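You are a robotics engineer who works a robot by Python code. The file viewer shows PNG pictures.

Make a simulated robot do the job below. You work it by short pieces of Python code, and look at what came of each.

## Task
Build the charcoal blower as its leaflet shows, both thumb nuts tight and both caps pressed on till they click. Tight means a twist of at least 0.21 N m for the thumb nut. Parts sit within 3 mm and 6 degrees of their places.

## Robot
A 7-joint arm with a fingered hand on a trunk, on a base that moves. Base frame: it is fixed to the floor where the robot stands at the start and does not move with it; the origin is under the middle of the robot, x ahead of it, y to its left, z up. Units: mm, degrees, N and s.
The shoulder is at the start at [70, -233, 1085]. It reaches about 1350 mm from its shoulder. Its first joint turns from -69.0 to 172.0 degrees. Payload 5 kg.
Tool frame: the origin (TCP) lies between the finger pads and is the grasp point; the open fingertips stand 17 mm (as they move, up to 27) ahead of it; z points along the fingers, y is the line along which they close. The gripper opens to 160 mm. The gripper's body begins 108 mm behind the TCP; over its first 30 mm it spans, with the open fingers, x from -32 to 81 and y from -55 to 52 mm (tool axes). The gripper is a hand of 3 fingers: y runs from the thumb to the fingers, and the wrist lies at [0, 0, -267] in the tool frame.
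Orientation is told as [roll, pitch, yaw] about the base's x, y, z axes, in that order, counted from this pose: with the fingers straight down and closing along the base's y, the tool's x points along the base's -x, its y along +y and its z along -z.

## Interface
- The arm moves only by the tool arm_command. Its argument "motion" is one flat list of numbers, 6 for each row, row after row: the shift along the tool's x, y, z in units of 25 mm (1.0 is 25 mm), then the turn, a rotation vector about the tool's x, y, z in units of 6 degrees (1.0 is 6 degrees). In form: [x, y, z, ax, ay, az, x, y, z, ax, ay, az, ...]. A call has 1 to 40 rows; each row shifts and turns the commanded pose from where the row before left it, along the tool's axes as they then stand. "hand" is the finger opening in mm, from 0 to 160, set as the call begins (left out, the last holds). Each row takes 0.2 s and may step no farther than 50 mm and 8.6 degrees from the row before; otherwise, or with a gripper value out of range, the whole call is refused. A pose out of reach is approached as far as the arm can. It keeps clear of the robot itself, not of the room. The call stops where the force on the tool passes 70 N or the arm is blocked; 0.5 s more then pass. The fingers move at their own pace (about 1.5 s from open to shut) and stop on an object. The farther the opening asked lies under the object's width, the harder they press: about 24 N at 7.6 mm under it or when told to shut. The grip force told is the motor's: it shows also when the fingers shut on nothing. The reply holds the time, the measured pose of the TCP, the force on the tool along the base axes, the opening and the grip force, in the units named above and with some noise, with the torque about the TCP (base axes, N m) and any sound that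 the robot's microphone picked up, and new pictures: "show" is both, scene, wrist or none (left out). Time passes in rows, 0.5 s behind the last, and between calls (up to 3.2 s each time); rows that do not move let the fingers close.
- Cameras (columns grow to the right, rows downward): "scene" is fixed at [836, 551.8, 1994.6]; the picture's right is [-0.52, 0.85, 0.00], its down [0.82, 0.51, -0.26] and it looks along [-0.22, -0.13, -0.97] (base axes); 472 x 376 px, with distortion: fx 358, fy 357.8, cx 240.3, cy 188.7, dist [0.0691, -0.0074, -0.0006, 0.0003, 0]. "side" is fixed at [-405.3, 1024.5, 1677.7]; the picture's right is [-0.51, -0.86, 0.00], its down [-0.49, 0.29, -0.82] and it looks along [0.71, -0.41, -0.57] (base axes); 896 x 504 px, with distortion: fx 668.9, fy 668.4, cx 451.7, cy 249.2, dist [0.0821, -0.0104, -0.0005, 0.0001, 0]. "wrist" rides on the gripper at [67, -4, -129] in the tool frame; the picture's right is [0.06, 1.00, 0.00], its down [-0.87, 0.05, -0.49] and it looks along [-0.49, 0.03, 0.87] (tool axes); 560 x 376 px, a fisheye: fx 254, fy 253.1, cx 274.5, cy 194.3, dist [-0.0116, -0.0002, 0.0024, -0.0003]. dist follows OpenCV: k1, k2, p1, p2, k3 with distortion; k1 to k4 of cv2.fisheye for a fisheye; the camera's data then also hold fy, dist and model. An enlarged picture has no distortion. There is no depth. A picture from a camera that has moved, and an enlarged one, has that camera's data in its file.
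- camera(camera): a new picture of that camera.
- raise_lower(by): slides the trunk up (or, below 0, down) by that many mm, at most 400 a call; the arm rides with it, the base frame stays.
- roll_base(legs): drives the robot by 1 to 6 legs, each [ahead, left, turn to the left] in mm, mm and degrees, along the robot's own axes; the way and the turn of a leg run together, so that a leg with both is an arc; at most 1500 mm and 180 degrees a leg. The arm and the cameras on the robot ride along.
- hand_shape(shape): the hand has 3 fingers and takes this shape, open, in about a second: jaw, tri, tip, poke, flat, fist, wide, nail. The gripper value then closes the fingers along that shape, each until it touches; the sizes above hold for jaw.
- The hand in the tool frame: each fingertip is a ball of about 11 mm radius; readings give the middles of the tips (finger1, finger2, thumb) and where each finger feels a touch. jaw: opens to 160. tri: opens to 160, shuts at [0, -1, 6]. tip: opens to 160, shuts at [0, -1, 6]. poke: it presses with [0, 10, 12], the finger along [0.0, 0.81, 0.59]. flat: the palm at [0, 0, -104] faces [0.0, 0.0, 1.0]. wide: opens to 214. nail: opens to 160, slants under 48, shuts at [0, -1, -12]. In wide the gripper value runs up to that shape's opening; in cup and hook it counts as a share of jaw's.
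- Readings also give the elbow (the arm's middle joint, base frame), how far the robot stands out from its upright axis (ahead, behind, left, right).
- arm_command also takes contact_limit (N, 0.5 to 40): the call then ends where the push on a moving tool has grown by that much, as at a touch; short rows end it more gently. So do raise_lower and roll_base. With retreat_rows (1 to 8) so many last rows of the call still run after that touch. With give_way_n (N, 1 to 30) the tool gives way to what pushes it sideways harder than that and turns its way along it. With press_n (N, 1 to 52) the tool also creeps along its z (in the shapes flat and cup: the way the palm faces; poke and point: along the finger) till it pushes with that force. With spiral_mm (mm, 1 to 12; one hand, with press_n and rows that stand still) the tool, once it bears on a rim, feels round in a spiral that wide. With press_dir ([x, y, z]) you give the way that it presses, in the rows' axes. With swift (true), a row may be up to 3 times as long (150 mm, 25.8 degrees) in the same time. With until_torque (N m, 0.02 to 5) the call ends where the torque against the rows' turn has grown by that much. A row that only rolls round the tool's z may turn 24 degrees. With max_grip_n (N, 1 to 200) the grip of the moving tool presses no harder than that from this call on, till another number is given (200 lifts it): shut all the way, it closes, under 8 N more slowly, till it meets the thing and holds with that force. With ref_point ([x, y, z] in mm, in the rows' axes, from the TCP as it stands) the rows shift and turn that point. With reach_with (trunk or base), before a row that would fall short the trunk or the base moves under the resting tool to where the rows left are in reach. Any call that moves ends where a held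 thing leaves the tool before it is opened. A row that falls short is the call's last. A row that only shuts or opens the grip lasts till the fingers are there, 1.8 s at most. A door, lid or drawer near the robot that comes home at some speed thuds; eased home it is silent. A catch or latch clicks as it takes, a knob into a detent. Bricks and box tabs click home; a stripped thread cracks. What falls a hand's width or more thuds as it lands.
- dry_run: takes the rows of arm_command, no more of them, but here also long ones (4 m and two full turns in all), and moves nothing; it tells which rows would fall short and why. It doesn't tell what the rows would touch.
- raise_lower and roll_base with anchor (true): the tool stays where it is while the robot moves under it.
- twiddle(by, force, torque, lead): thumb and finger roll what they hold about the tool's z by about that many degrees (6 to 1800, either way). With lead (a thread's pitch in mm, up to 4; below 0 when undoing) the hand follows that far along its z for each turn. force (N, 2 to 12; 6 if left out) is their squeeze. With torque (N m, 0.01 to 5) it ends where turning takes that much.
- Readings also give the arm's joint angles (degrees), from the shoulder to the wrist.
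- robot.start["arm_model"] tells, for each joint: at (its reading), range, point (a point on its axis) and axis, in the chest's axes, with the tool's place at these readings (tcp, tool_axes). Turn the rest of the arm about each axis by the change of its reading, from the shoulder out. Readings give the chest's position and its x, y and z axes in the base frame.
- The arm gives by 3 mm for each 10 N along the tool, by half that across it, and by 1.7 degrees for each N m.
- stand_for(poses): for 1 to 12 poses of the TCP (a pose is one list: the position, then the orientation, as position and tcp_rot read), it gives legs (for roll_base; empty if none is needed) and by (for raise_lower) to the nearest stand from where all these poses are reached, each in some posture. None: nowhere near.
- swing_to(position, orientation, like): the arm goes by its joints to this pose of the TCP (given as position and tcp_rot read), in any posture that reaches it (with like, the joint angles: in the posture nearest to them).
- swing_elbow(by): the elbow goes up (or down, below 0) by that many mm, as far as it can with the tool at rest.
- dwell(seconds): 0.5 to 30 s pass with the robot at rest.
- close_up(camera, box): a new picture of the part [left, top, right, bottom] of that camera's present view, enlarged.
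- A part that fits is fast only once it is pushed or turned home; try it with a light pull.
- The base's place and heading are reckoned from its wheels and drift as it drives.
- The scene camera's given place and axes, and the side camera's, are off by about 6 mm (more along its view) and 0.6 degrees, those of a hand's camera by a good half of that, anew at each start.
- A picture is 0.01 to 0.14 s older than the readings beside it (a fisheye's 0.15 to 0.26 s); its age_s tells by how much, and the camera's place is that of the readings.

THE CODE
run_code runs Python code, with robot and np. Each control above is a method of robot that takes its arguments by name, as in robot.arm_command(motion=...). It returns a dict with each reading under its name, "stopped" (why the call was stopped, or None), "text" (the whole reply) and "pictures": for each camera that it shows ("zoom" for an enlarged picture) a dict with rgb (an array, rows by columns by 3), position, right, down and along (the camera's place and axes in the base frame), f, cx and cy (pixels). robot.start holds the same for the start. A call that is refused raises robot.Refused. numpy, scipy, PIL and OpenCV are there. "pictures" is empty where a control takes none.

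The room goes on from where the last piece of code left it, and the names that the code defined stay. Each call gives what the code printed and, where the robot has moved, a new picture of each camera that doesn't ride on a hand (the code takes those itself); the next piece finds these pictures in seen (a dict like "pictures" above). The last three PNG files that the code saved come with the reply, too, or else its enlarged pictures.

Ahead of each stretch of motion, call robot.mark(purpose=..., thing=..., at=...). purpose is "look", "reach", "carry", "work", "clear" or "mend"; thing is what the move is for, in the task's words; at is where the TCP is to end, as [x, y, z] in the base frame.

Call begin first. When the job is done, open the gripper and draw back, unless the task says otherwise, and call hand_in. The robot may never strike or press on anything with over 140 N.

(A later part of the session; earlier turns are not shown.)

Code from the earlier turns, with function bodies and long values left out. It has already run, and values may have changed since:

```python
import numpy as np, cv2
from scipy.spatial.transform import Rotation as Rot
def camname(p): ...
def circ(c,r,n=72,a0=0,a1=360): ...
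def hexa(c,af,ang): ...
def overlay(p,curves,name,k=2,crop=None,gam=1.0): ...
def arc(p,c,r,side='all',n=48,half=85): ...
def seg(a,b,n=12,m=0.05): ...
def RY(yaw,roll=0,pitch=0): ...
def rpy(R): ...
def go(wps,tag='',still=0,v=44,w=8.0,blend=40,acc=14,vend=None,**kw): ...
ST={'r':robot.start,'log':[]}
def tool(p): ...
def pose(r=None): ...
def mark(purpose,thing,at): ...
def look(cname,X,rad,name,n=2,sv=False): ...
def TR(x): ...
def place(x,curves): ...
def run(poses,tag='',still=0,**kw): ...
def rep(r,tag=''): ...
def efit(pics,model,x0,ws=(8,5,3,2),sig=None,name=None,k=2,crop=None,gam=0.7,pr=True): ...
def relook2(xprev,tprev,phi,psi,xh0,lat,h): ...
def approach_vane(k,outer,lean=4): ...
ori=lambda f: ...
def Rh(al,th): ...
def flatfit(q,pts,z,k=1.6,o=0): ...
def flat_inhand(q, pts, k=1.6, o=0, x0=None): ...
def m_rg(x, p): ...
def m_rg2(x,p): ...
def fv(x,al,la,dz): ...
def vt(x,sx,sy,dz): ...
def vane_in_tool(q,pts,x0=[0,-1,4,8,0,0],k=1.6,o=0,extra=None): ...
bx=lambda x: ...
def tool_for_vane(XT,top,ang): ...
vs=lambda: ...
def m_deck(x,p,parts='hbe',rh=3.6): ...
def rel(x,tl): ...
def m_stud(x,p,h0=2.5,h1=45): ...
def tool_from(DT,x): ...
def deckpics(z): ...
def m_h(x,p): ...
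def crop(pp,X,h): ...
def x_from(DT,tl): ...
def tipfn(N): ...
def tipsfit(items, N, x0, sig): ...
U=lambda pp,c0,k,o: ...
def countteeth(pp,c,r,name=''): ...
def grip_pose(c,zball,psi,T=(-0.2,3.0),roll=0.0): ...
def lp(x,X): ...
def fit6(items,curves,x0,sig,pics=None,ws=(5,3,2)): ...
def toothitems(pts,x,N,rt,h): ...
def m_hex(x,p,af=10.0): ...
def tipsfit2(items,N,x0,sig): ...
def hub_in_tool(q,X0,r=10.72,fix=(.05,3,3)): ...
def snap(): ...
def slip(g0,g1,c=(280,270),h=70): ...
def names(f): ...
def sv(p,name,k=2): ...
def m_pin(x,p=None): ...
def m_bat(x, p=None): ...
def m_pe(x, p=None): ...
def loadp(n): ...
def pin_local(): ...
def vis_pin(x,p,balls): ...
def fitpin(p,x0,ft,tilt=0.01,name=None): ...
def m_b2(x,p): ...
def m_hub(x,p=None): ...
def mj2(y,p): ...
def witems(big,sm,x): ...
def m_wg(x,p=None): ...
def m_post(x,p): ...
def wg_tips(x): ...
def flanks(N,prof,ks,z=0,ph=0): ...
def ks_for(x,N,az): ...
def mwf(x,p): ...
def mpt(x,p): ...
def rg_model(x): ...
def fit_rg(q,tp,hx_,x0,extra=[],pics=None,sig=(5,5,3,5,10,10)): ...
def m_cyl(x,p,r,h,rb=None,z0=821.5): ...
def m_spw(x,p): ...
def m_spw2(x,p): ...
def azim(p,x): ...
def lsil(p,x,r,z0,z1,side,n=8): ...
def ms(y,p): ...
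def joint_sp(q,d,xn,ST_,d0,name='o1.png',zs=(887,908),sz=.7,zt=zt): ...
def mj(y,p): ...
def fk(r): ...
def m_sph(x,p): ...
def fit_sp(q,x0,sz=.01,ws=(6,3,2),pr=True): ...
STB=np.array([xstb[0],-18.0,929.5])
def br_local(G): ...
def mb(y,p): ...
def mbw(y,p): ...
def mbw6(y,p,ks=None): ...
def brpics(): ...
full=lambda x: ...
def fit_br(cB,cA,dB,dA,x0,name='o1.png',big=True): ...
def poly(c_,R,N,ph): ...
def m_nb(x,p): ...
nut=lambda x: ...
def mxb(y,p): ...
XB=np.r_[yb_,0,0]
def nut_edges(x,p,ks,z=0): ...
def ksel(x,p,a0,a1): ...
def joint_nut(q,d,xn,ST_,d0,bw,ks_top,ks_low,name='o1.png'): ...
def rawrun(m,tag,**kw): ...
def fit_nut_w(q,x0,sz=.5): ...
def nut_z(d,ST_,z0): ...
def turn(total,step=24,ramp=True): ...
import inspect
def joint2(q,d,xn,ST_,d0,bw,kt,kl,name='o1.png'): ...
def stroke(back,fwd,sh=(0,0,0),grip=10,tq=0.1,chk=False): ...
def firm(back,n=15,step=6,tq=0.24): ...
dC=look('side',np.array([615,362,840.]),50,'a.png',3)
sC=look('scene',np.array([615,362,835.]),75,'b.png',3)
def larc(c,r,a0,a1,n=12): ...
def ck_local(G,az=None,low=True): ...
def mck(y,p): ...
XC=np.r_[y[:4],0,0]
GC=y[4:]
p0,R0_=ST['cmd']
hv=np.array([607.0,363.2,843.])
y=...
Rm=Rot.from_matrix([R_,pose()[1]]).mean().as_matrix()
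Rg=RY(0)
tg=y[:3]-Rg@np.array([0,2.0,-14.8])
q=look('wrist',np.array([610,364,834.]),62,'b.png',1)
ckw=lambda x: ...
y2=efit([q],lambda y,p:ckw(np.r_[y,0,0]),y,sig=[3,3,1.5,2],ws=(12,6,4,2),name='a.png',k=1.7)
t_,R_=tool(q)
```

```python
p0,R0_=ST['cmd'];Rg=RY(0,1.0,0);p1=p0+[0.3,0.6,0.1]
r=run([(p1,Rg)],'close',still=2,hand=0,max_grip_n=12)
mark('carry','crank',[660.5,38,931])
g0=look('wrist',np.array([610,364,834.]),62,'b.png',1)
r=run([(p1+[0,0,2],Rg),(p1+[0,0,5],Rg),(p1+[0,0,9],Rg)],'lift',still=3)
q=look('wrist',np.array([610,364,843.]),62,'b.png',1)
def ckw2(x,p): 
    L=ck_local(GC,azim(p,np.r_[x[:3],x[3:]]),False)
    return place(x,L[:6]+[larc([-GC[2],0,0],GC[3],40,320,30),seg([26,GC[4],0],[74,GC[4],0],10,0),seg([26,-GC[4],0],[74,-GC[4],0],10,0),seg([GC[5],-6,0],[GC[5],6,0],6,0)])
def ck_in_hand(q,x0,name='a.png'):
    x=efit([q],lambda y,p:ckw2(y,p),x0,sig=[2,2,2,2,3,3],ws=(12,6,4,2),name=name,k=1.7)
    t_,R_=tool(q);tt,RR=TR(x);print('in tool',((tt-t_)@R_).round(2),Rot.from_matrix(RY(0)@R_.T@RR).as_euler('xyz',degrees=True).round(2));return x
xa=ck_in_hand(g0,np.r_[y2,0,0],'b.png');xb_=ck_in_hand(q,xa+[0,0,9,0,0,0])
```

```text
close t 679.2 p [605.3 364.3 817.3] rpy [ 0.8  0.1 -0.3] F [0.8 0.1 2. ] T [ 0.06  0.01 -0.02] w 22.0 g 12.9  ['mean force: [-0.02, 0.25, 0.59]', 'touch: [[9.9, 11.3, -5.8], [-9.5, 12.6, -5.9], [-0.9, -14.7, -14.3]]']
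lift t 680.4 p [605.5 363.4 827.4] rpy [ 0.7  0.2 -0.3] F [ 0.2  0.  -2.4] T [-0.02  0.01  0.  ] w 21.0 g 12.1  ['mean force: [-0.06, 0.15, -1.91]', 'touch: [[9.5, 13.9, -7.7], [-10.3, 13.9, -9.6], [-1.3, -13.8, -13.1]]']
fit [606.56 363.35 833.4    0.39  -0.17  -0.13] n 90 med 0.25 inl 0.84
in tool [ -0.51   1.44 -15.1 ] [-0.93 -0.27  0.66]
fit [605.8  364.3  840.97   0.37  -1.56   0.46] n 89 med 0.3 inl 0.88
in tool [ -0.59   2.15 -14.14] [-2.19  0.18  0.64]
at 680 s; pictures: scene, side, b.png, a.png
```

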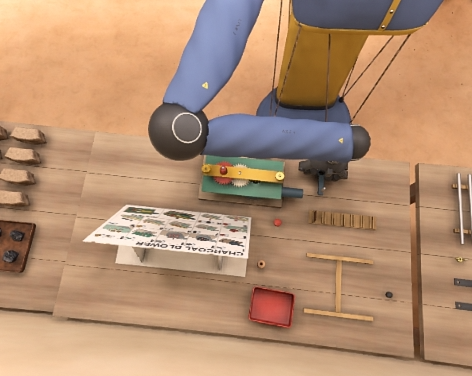

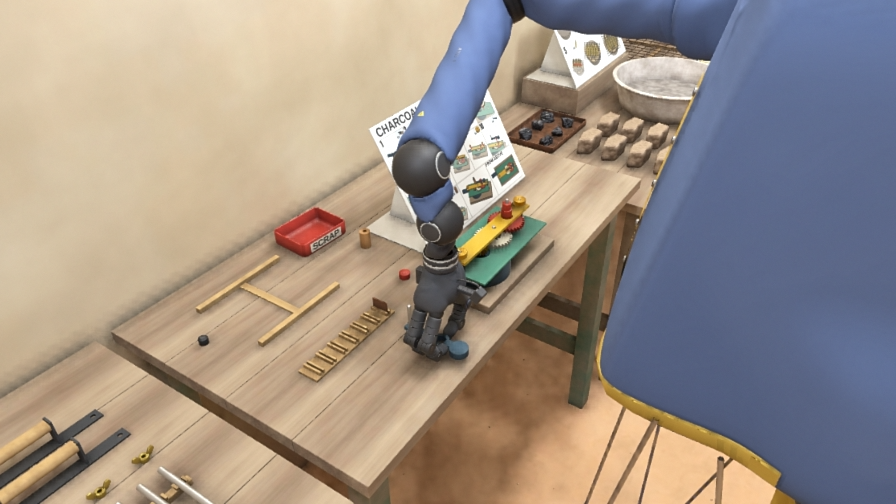

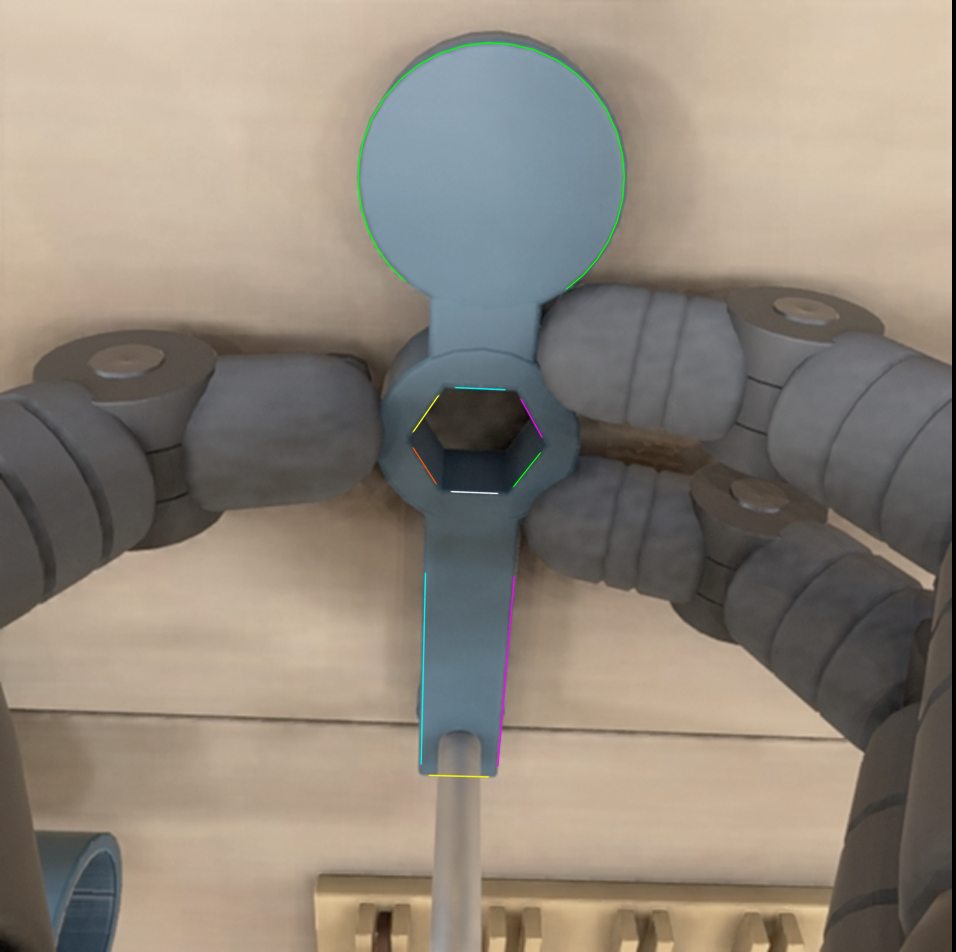

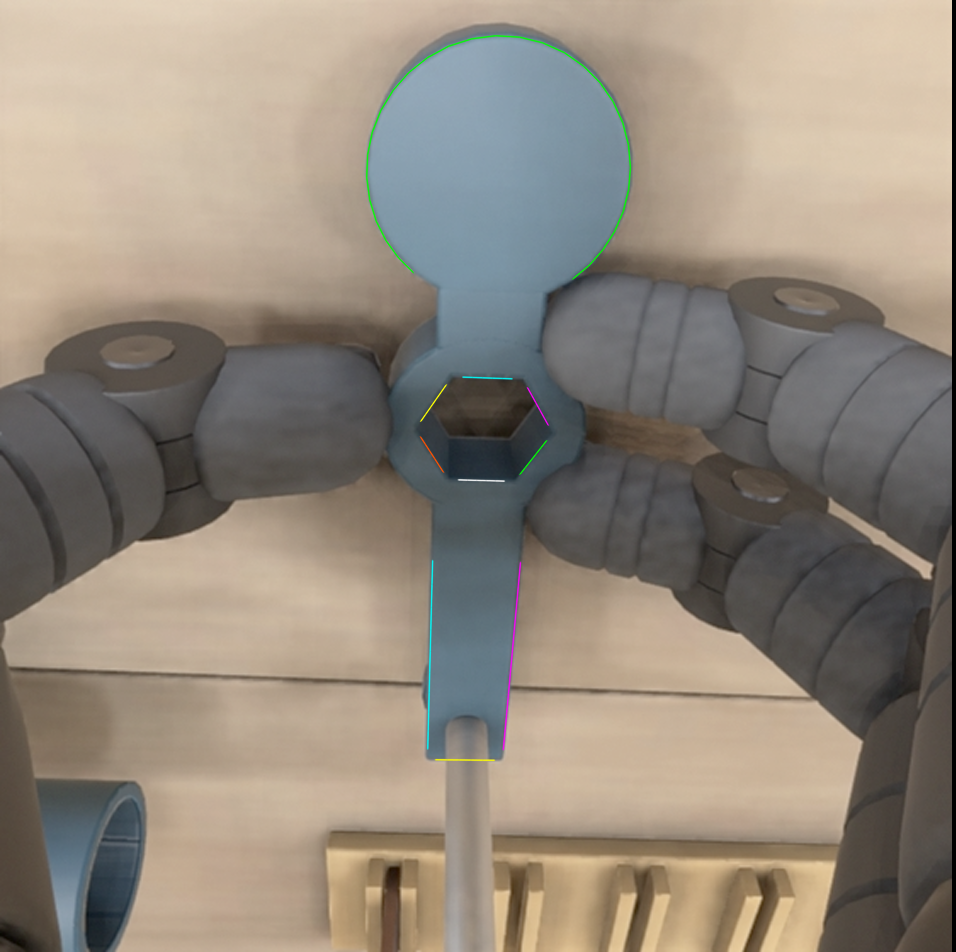

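```python
r=robot.dwell(seconds=1.5);rep(r,'dwell');print(r['fingertips'])
q2=look('wrist',np.array([610,364,843.]),62,'b.png',1)
xc_=ck_in_hand(q2,xb_,None)
dH=look('side',np.array([659.7,36.5,935.]),30,'a.png',3);sH=look('scene',np.array([659.7,36.5,940.]),45,'a.png',3)
def mhex(y,p):
    P=poly([y[0],y[1],y[2]],y[4],6,y[3]);return [seg(P[k],P[k+1],6,.15) for k in range(6)]+([seg(P[k]-[0,0,2],P[k]-[0,0,11],6,0) for k in (1,3)] if camname(p)=='side' else [])
yh=efit([dH,sH],mhex,[659.7,36.7,946.8,0,10],sig=[1,1,.7,5,.3],ws=(8,5,3,2),name='a.png',k=1.3)
```

```text
dwell t 681.9 p [605.6 363.5 827.3] rpy [ 0.7  0.2 -0.3] F [-0.1  0.8 -1.9] T [-0.01  0.    0.  ] w 21.0 g 11.9  ['mean force: [0.05, -0.17, -2.42]', 'touch: [[9.6, 13.0, -7.6], [-10.6, 13.0, -9.3], [-1.4, -14.6, -13.2]]']
[[14.6, 20.3, -12.5], [-14.7, 20.4, -10.0], [0.2, -23.9, -13.4]]
fit [605.19 364.28 842.05   0.28  -1.7    0.91] n 86 med 0.33 inl 0.93
in tool [  0.05   2.12 -15.21] [-2.34  0.64  0.54]
fit [659.79  37.43 947.73  -2.13  10.23] n 83 med 0.5 inl 0.81
at 682 s; pictures: scene, side, a.png
```

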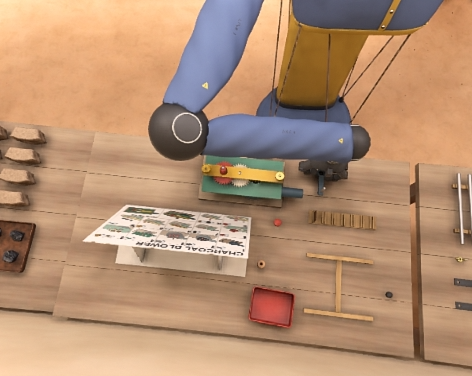

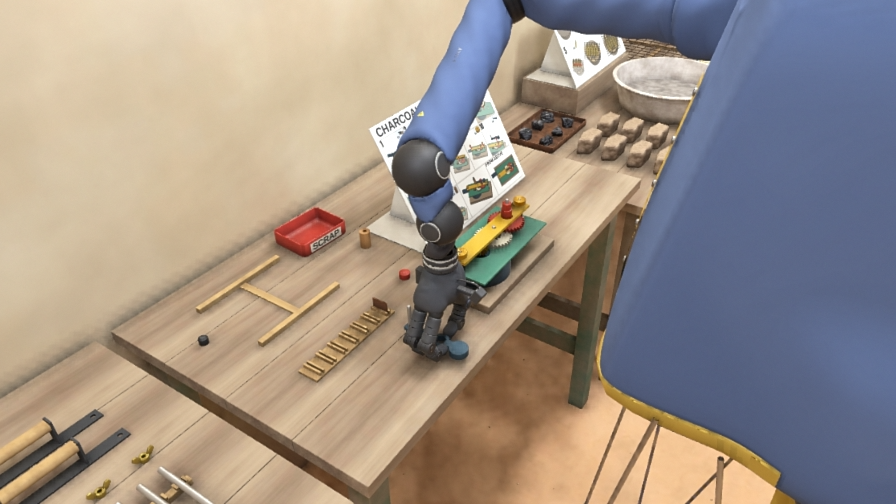

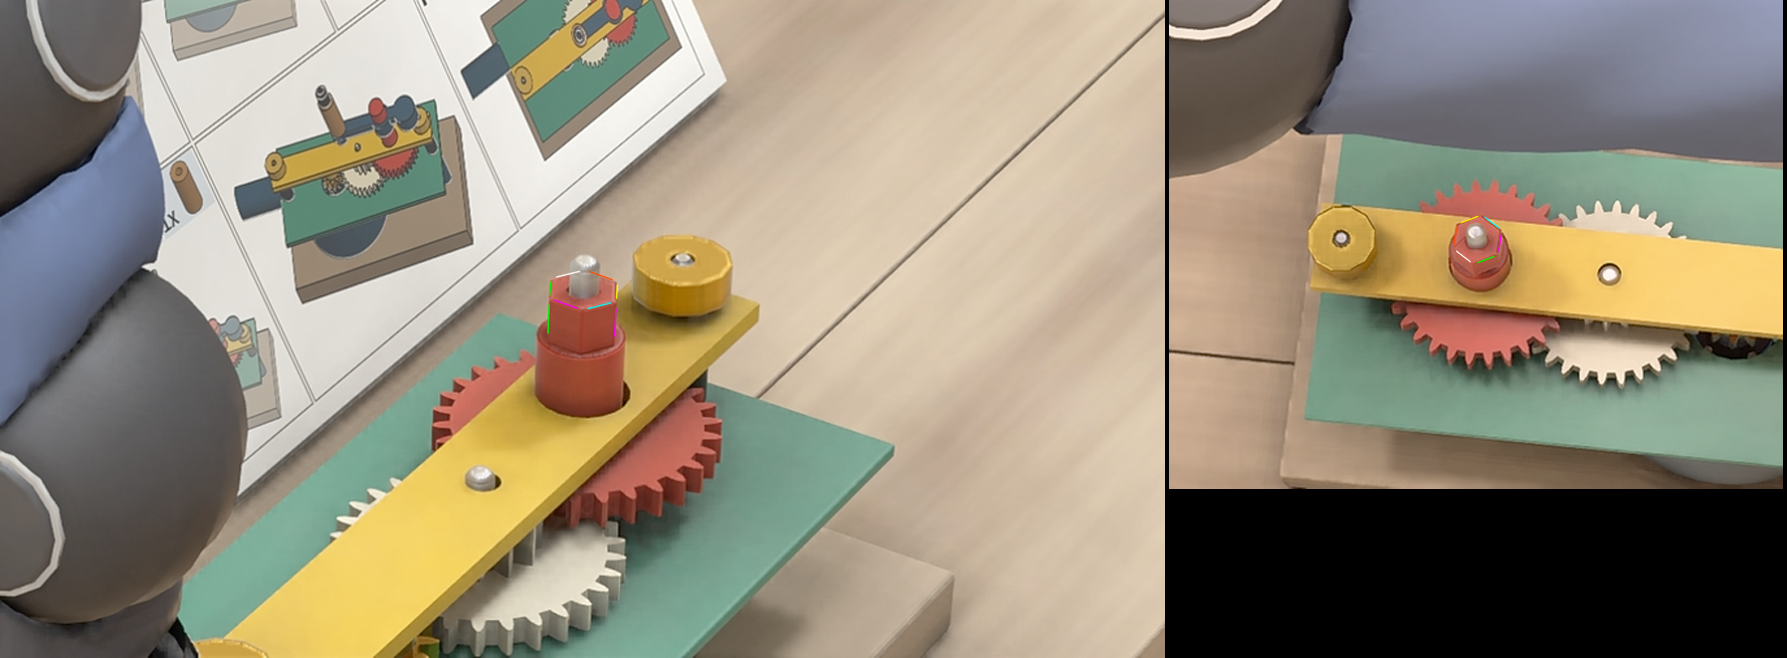

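```python
def relof(q,x):
    t_,R_=tool(q);tt,RR=TR(x);return (tt-t_)@R_,R_.T@RR
a1,b1=relof(q,xb_);a2,b2=relof(q2,xc_);trel=(a1+a2)/2;Rrel=Rot.from_matrix([b1,b2]).mean().as_matrix()
def tool_for(x):
    tt,RR=TR(x);Rt=RR@Rrel.T;return tt-Rt@trel,Rt
HX=np.array([659.75,37.0,947.2])
tg,Rt=tool_for(np.r_[HX+[.8,2.3,-.5+13.5+4],88.3,0,0]);print(tg,rpy(Rt))
# refresh the believed command from averaged readings
pm=np.mean([pose(r_)[0] for r_ in ST['log'][-2:]]+[tool(q)[0],tool(q2)[0]],0);Rm=Rot.from_matrix([pose(r_)[1] for r_ in ST['log'][-2:]]+[tool(q)[1],tool(q2)[1]]).mean().as_matrix()
print(pm,ST['cmd'][0],rpy(Rm),rpy(ST['cmd'][1]))
ST['cmd']=(pm,Rm)
mark('carry','crank',tg-[0,0,17.5])
r=go([(np.array([608,352,955.]),RY(15,1,0)),(tg+[0,0,32],Rt),(tg+[0,0,14],Rt)],'carry',still=2,v=34,blend=25,acc=8)
d=look('side',HX+[0,10,20],55,'a.png',2);q=look('wrist',HX+[0,0,25],62,'b.png',1)
```

```text
[662.09373113  39.06580524 949.44786564] [ 2.27109536 -0.38534883 87.69404369]
[605.33952965 362.86495316 827.08020158] [604.88563395 363.98191543 828.28245076] [ 0.67069423  0.24715292 -0.28638693] [1. 0. 0.]
carry t 686.9 p [661.1  39.6 962. ] rpy [ 2.1 -0.6 87.7] F [-0.5 -1.  -2.1] T [-0.    0.02  0.02] w 20.4 g 11.9  ['mean force: [0.03, 0.14, -2.33]', 'touch: [[10.1, 12.1, -5.3], [-9.3, 13.8, -7.1], [-1.1, -14.3, -13.3]]']
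at 687 s; pictures: scene, side, 1675_zoom.png, 1676_zoom.png, 1678_zoom.png
```

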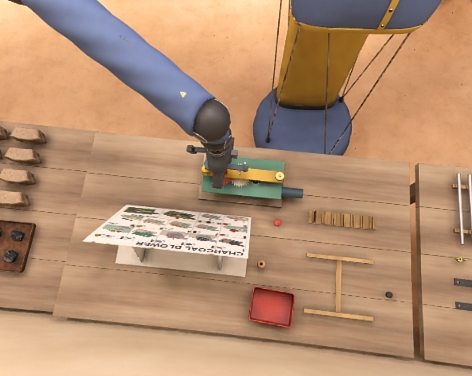

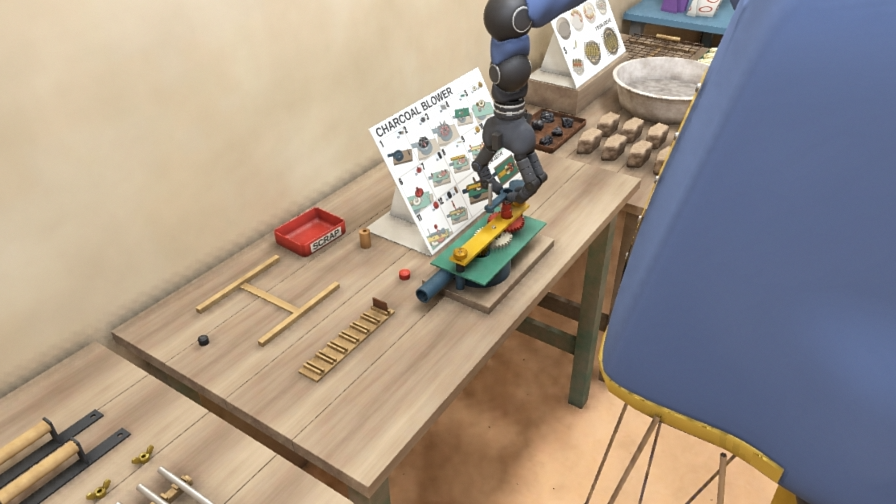

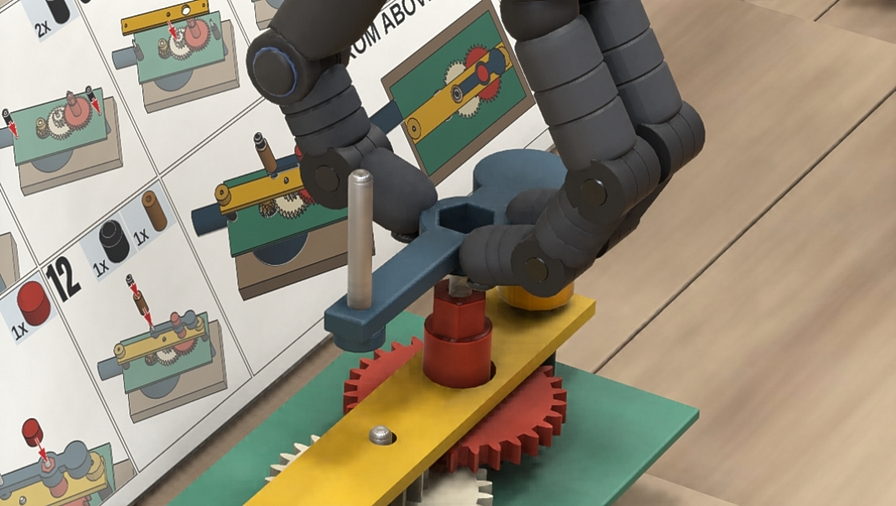

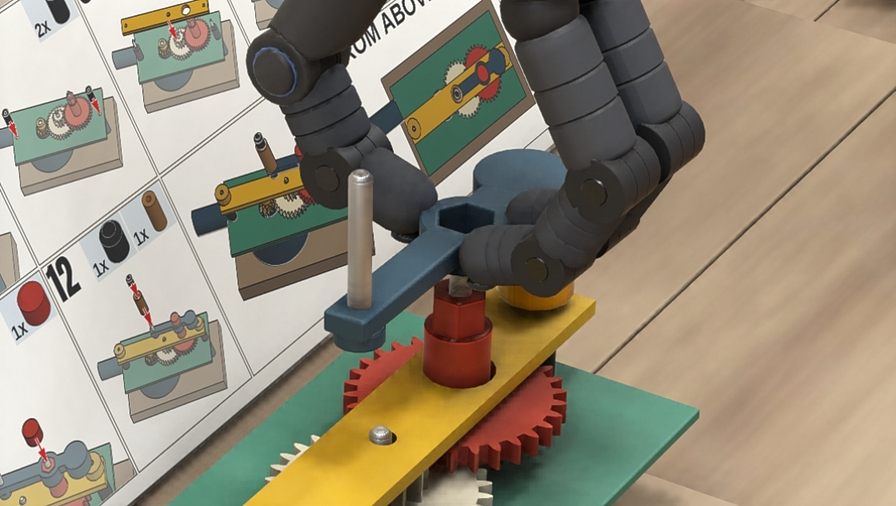

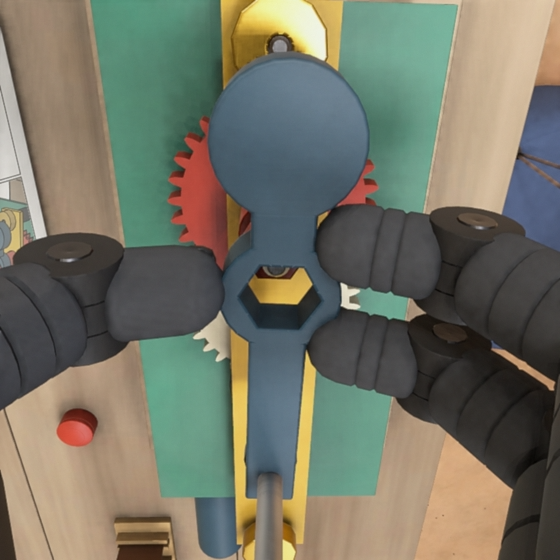

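```python
def ck_side(x,p):
    az=azim(p,np.r_[x[:3],x[3:]]);L=ck_local(GC,az,False);wa=GC[4]
    return place(x,L[:6]+[larc([-GC[2],0,0],GC[3],az+120,az+235,14),seg([20,-wa,0],[58,-wa,0],10,0),seg([24,wa,-7.0],[60,wa,-7.0],10,0)]+L[-2:])
def joint_ck(q,d,x0,d0,name='o1.png'):
    bwc=[seg([-126,18,0],[-112,18,0],6,0),seg([-126,-18,0],[-112,-18,0],6,0),seg([5,18,0],[95,18,0],16,0),seg([5,-18,0],[95,-18,0],16,0)]
    def mj(y,p):
        xx=y[:6].copy()
        if camname(p)=='wrist':
            L=ck_local(GC,azim(p,xx),False)
            return ckw2(xx,p)+place(xx,L[-2:])+place(XB+np.r_[y[6:9]+[-.2,0,0],0,0,0],bwc)+[circ(STB+y[6:9]+[0,0,-.8],3.25,20)]
        xx[:3]-=y[6:9];return ck_side(xx,p)
    y=efit([q,d],mj,np.r_[x0,d0],ws=(10,6,3,2),sig=[2,2,2,3,3,3,3,3,1],name=name,k=1.9,crop=[(130,0,430,560),(280,110,680,400)])
    b=place(y[:6],[np.array([[0,0,-13.5]])])[0][0]
    print('bottom-hex',(b-HX-y[6:9]).round(2));return y[:6],y[6:9]
t_,R_=tool(q);x0=np.r_[t_+R_@trel,88.3,0,0]
xx,dl=joint_ck(q,d,x0,[.8,2.3,-.5])
```

```text
fit [660.29  39.27 975.97  88.58   0.33   1.79   1.66   1.95  -0.38] n 240 med 0.48 inl 0.84
bottom-hex [-1.55  0.4  15.66]
at 687 s; pictures: o1.png
```

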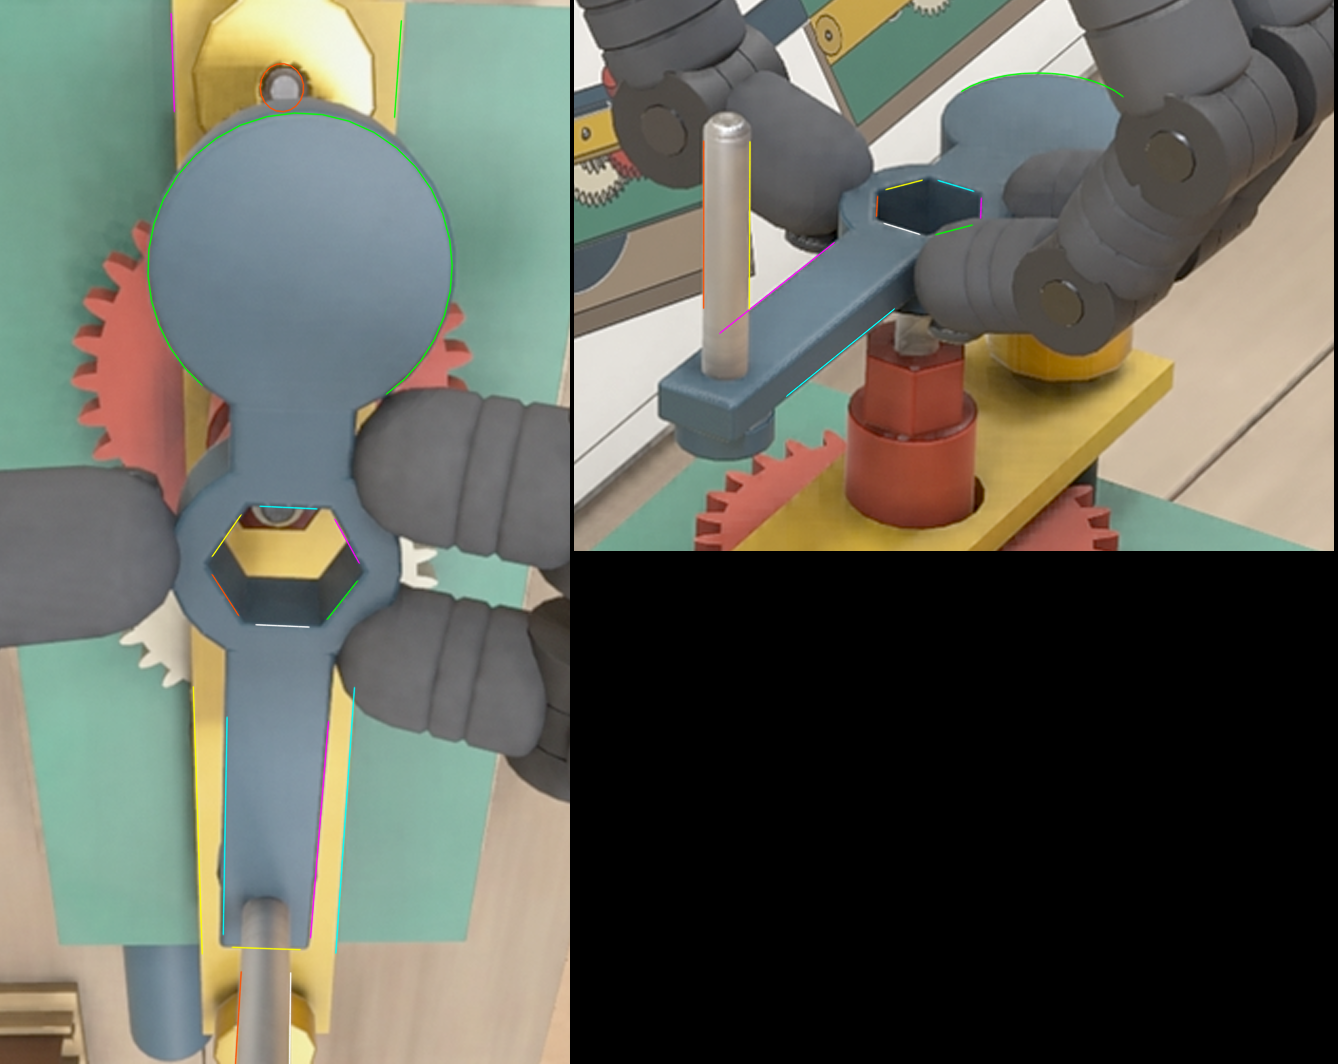

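```python
trel,Rrel=relof(q,xx);ST['cmd']=(t_,ST['cmd'][1])
Rc=ST['cmd'][1];print(rpy(Rc),rpy(R_))
ST['cmd']=(t_,R_)
tg,Rt=tool_for(np.r_[HX+dl+[0,0,13.5+2.5],88.3,0,0]);print(tg,rpy(Rt))
r=run([(tg+[0,0,7],Rt),(tg+[0,0,2],Rt),(tg,Rt)],'hover',still=2)
d=look('side',HX+[0,10,20],55,'a.png',2);q=look('wrist',HX+[0,0,15],62,'b.png',1)
t_,R_=tool(q);xx,dl=joint_ck(q,d,np.r_[t_+R_@trel,88.3,0,0],dl)
```

```text
[ 2.27109536 -0.38534883 87.69404369] [ 1.91599576 -0.52021469 87.65091215]
[662.79374625  38.22351044 949.40346225] [ 0.11345551 -0.26658382 87.39199903]
hover t 688.0 p [662.5  38.8 948.9] rpy [ 0.4 -0.6 87.4] F [ 1.6  0.7 -2.1] T [-0.05  0.    0.01] w 20.6 g 12.3  ['mean force: [0.04, 0.25, -2.51]', 'touch: [[10.4, 11.8, -6.9], [-10.5, 13.4, -6.9], [-1.3, -15.6, -12.8]]']
fit [661.23  38.1  963.16  88.31   0.5   -0.76   1.38   1.29  -1.  ] n 237 med 0.47 inl 0.77
bottom-hex [ 0.29 -0.07  3.46]
at 688 s; pictures: scene, side, o1.png
```

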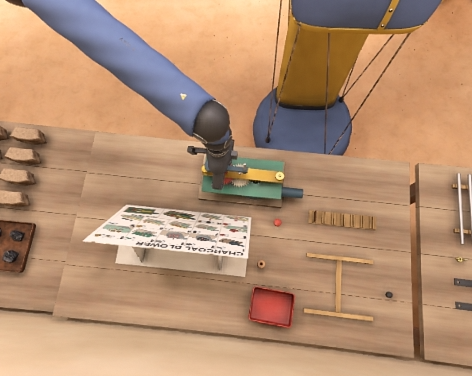

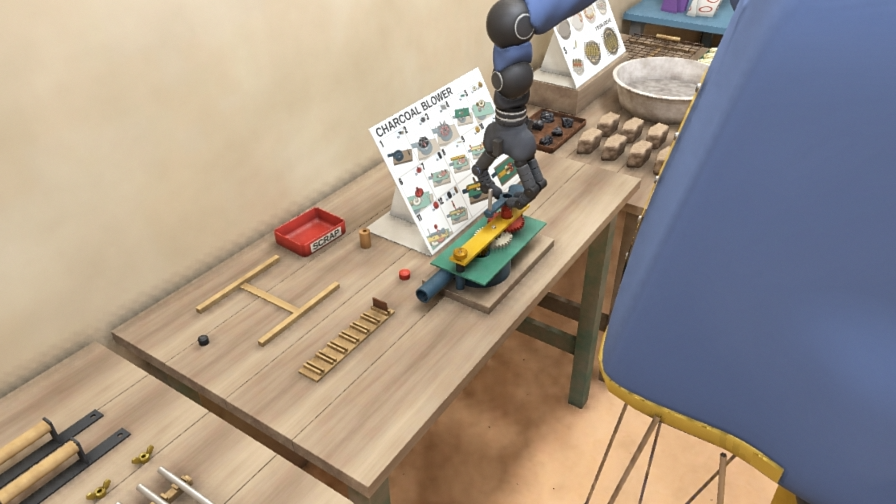

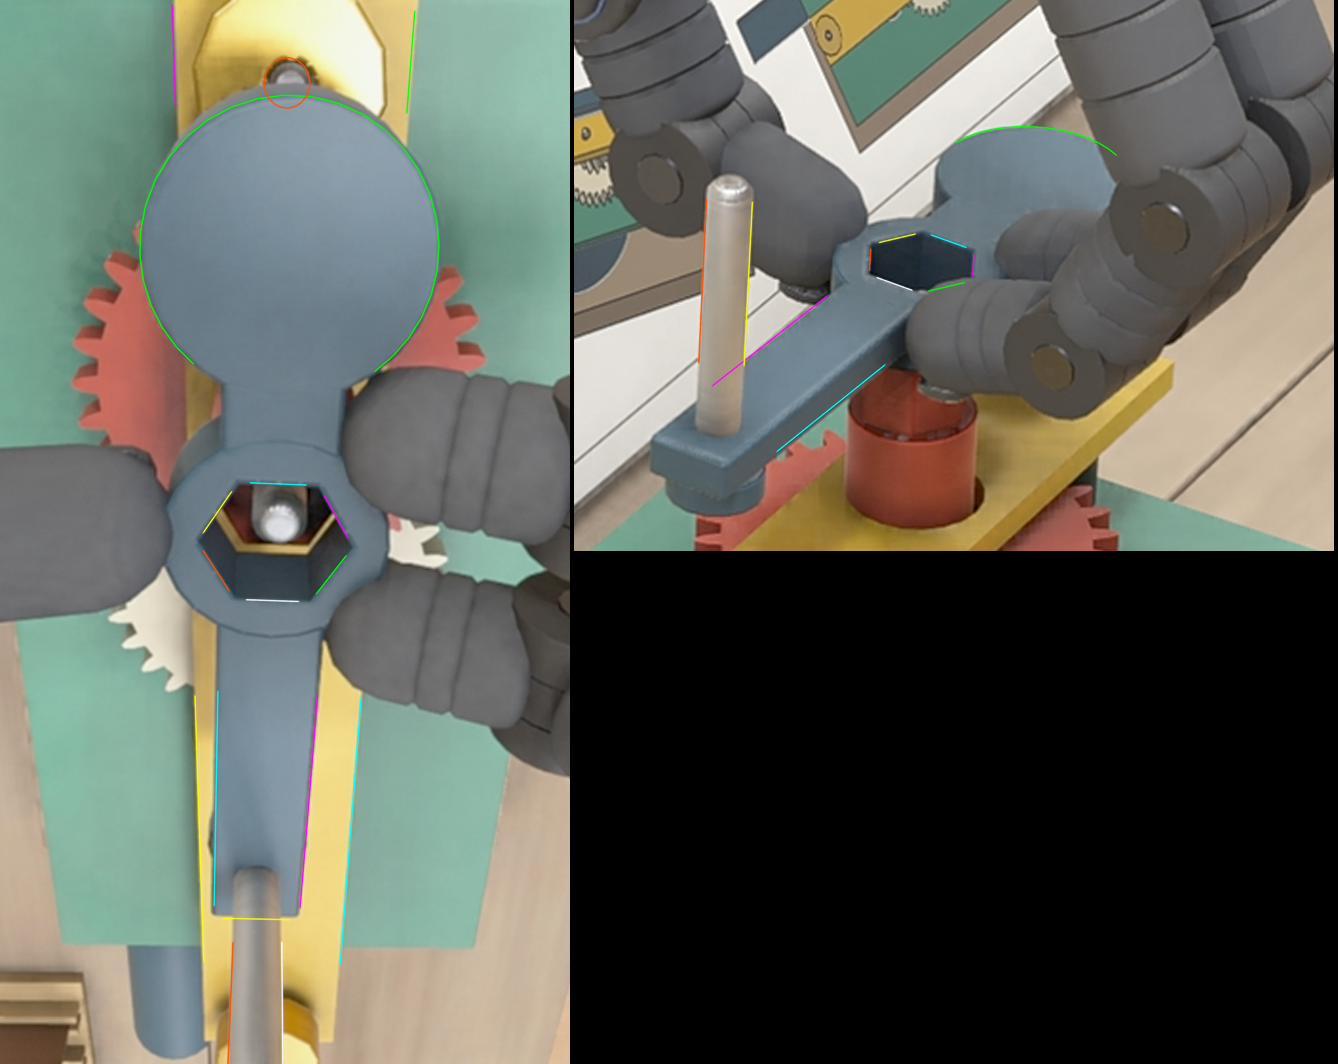

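```python
p0,R0_=ST['cmd'];p0=p0+[-.15,0,0]
r=run([(p0-[0,0,z_],R0_) for z_ in (1.5,3,4.5,6,9,12,15,17,18.5,20,21.5)],'lower',contact_limit=4)
d=look('side',HX+[0,10,10],55,'a.png',2)
xs_=efit([d],lambda y,p:ck_side(np.r_[y[0],HX[1],y[1],y[2],y[3],0],p),[HX[0],xx[2]-dl[2]-(p0[2]-ST['cmd'][0][2])+.5,88.3,0],sig=[1,3,2,2],name='a.png',k=1.5)
```

```text
lower t 689.4 p [662.7  38.9 945.4] rpy [ 0.4 -0.6 87.4] F [-0.7 -0.1 -2.1] T [-0.03 -0.03  0.01] w 21.4 g 11.8 STOP stopped in row 5: the force on the tool changed by as much as was asked; the commanded pose now lies on the row's line, as far along as the tool got ['touch: [[10.2, 11.6, -6.7], [-9.8, 13.3, -6.8], [-1.0, -14.7, -12.2]]']
fit [660.05 961.09  88.73   0.58] n 85 med 0.26 inl 0.84
at 689 s; pictures: scene, side, a.png
```

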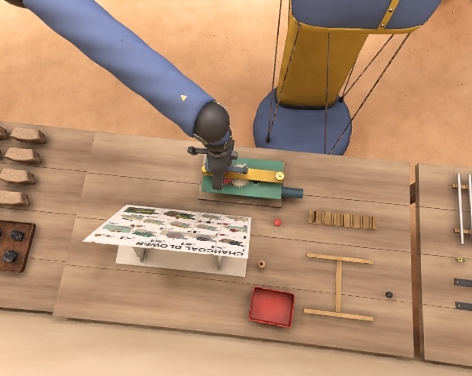

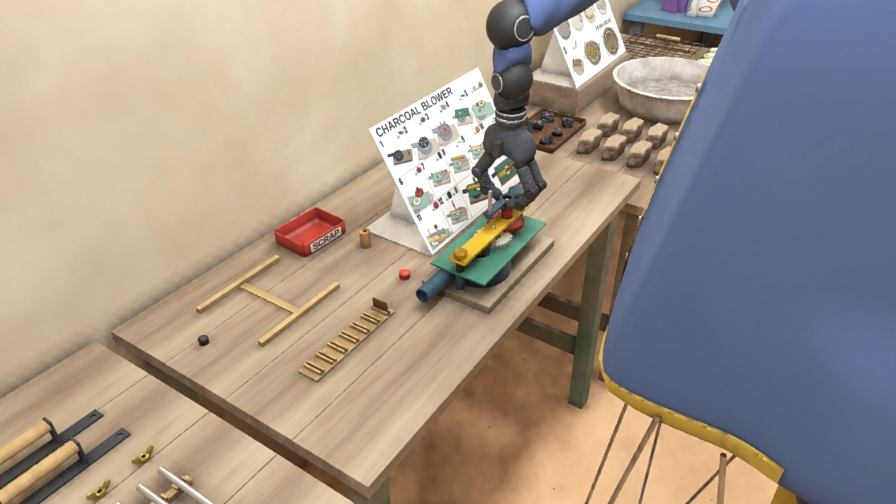

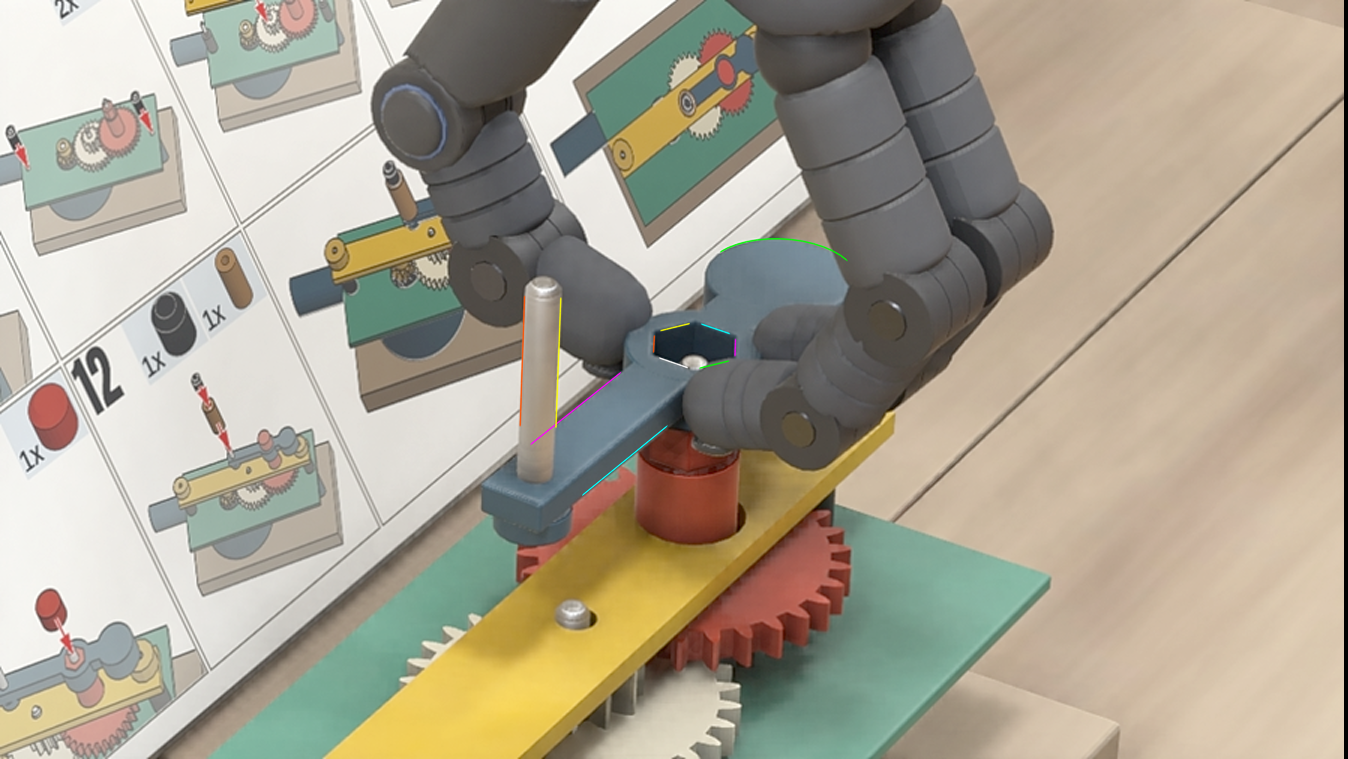

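```python
t_,R_=pose()
qz=look('wrist',t_+[0,0,10],20,'b.png',3);t_,R_=tool(qz)
q=look('wrist',HX+[0,0,15],62,'b.png',1);d=look('side',HX+[0,10,10],55,'a.png',2)
xx,dl=joint_ck(q,d,np.r_[tool(q)[0]+tool(q)[1]@trel,88.3,0,0],dl)
overlay(qz,[],'b.png',1.8,None,0.5)
```

```text
fit [661.46  38.53 959.32  88.45   0.31  -0.63   1.59   1.2   -1.81] n 244 med 0.33 inl 0.86
bottom-hex [0.26 0.4  0.42]
at 689 s; pictures: o1.png, b.png
```

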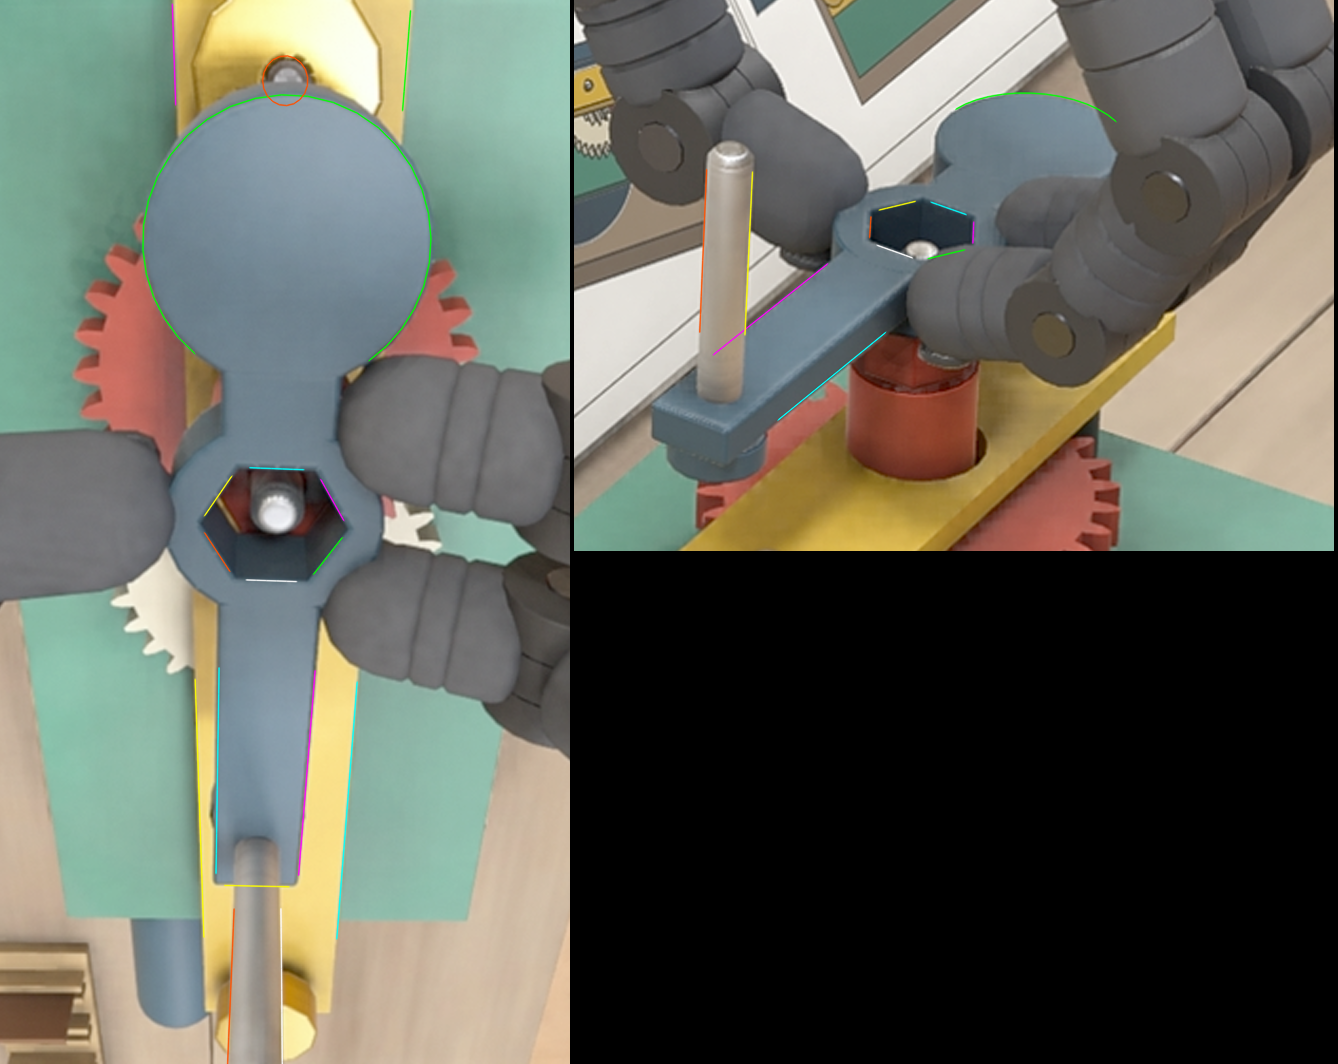

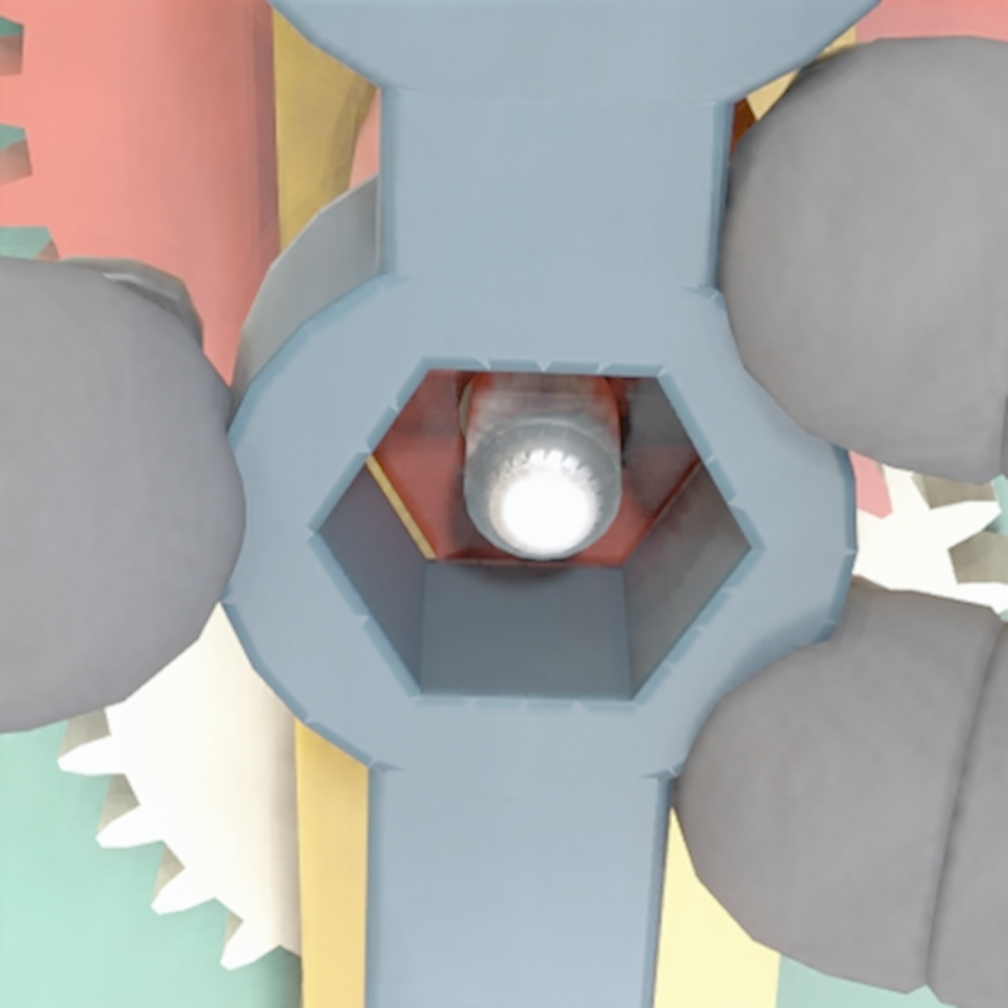

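```python
p0,R0_=ST['cmd'];p0=p0+[-.55,.65,0.4]
r=run([(p0,R0_)],'shift')
r=run([(p0-[0,0,z_],R0_) for z_ in (1,2,3.5,6,9,12,14,15.5,17,18.5)],'lower',contact_limit=4)
d=look('side',HX+[0,10,10],55,'a.png',2)
xs_=efit([d],lambda y,p:ck_side(np.r_[y[0],HX[1],y[1],y[2],y[3],0],p),[HX[0],961.5-(p0[2]-ST['cmd'][0][2]),88.3,0],sig=[1,3,2,2],name='a.png',k=1.5)
```

```text
shift t 689.9 p [662.3  40.4 945.8] rpy [ 0.4 -0.6 87.4] F [ 0.7  0.2 -2.5] T [ 0.02 -0.02 -0.04] w 21.4 g 11.8  ['touch: [[9.6, 11.8, -6.3], [-9.8, 13.1, -6.8], [-1.0, -14.5, -12.8]]']
lower t 692.5 p [662.6  40.7 931.3] rpy [ 0.4 -0.6 87.4] F [ 0.3  0.5 -1.2] T [-0.01  0.03  0.  ] w 21.5 g 12.4 STOP stopped in row 10: the force on the tool changed by as much as was asked; the commanded pose now lies on the row's line, as far along as the tool got ['touch: [[10.1, 11.9, -6.3], [-10.3, 13.0, -6.5], [-0.3, -15.5, -12.6]]']
fit [660.36 946.6   89.04   0.51] n 86 med 0.47 inl 0.73
at 692 s; pictures: scene, side, a.png
```

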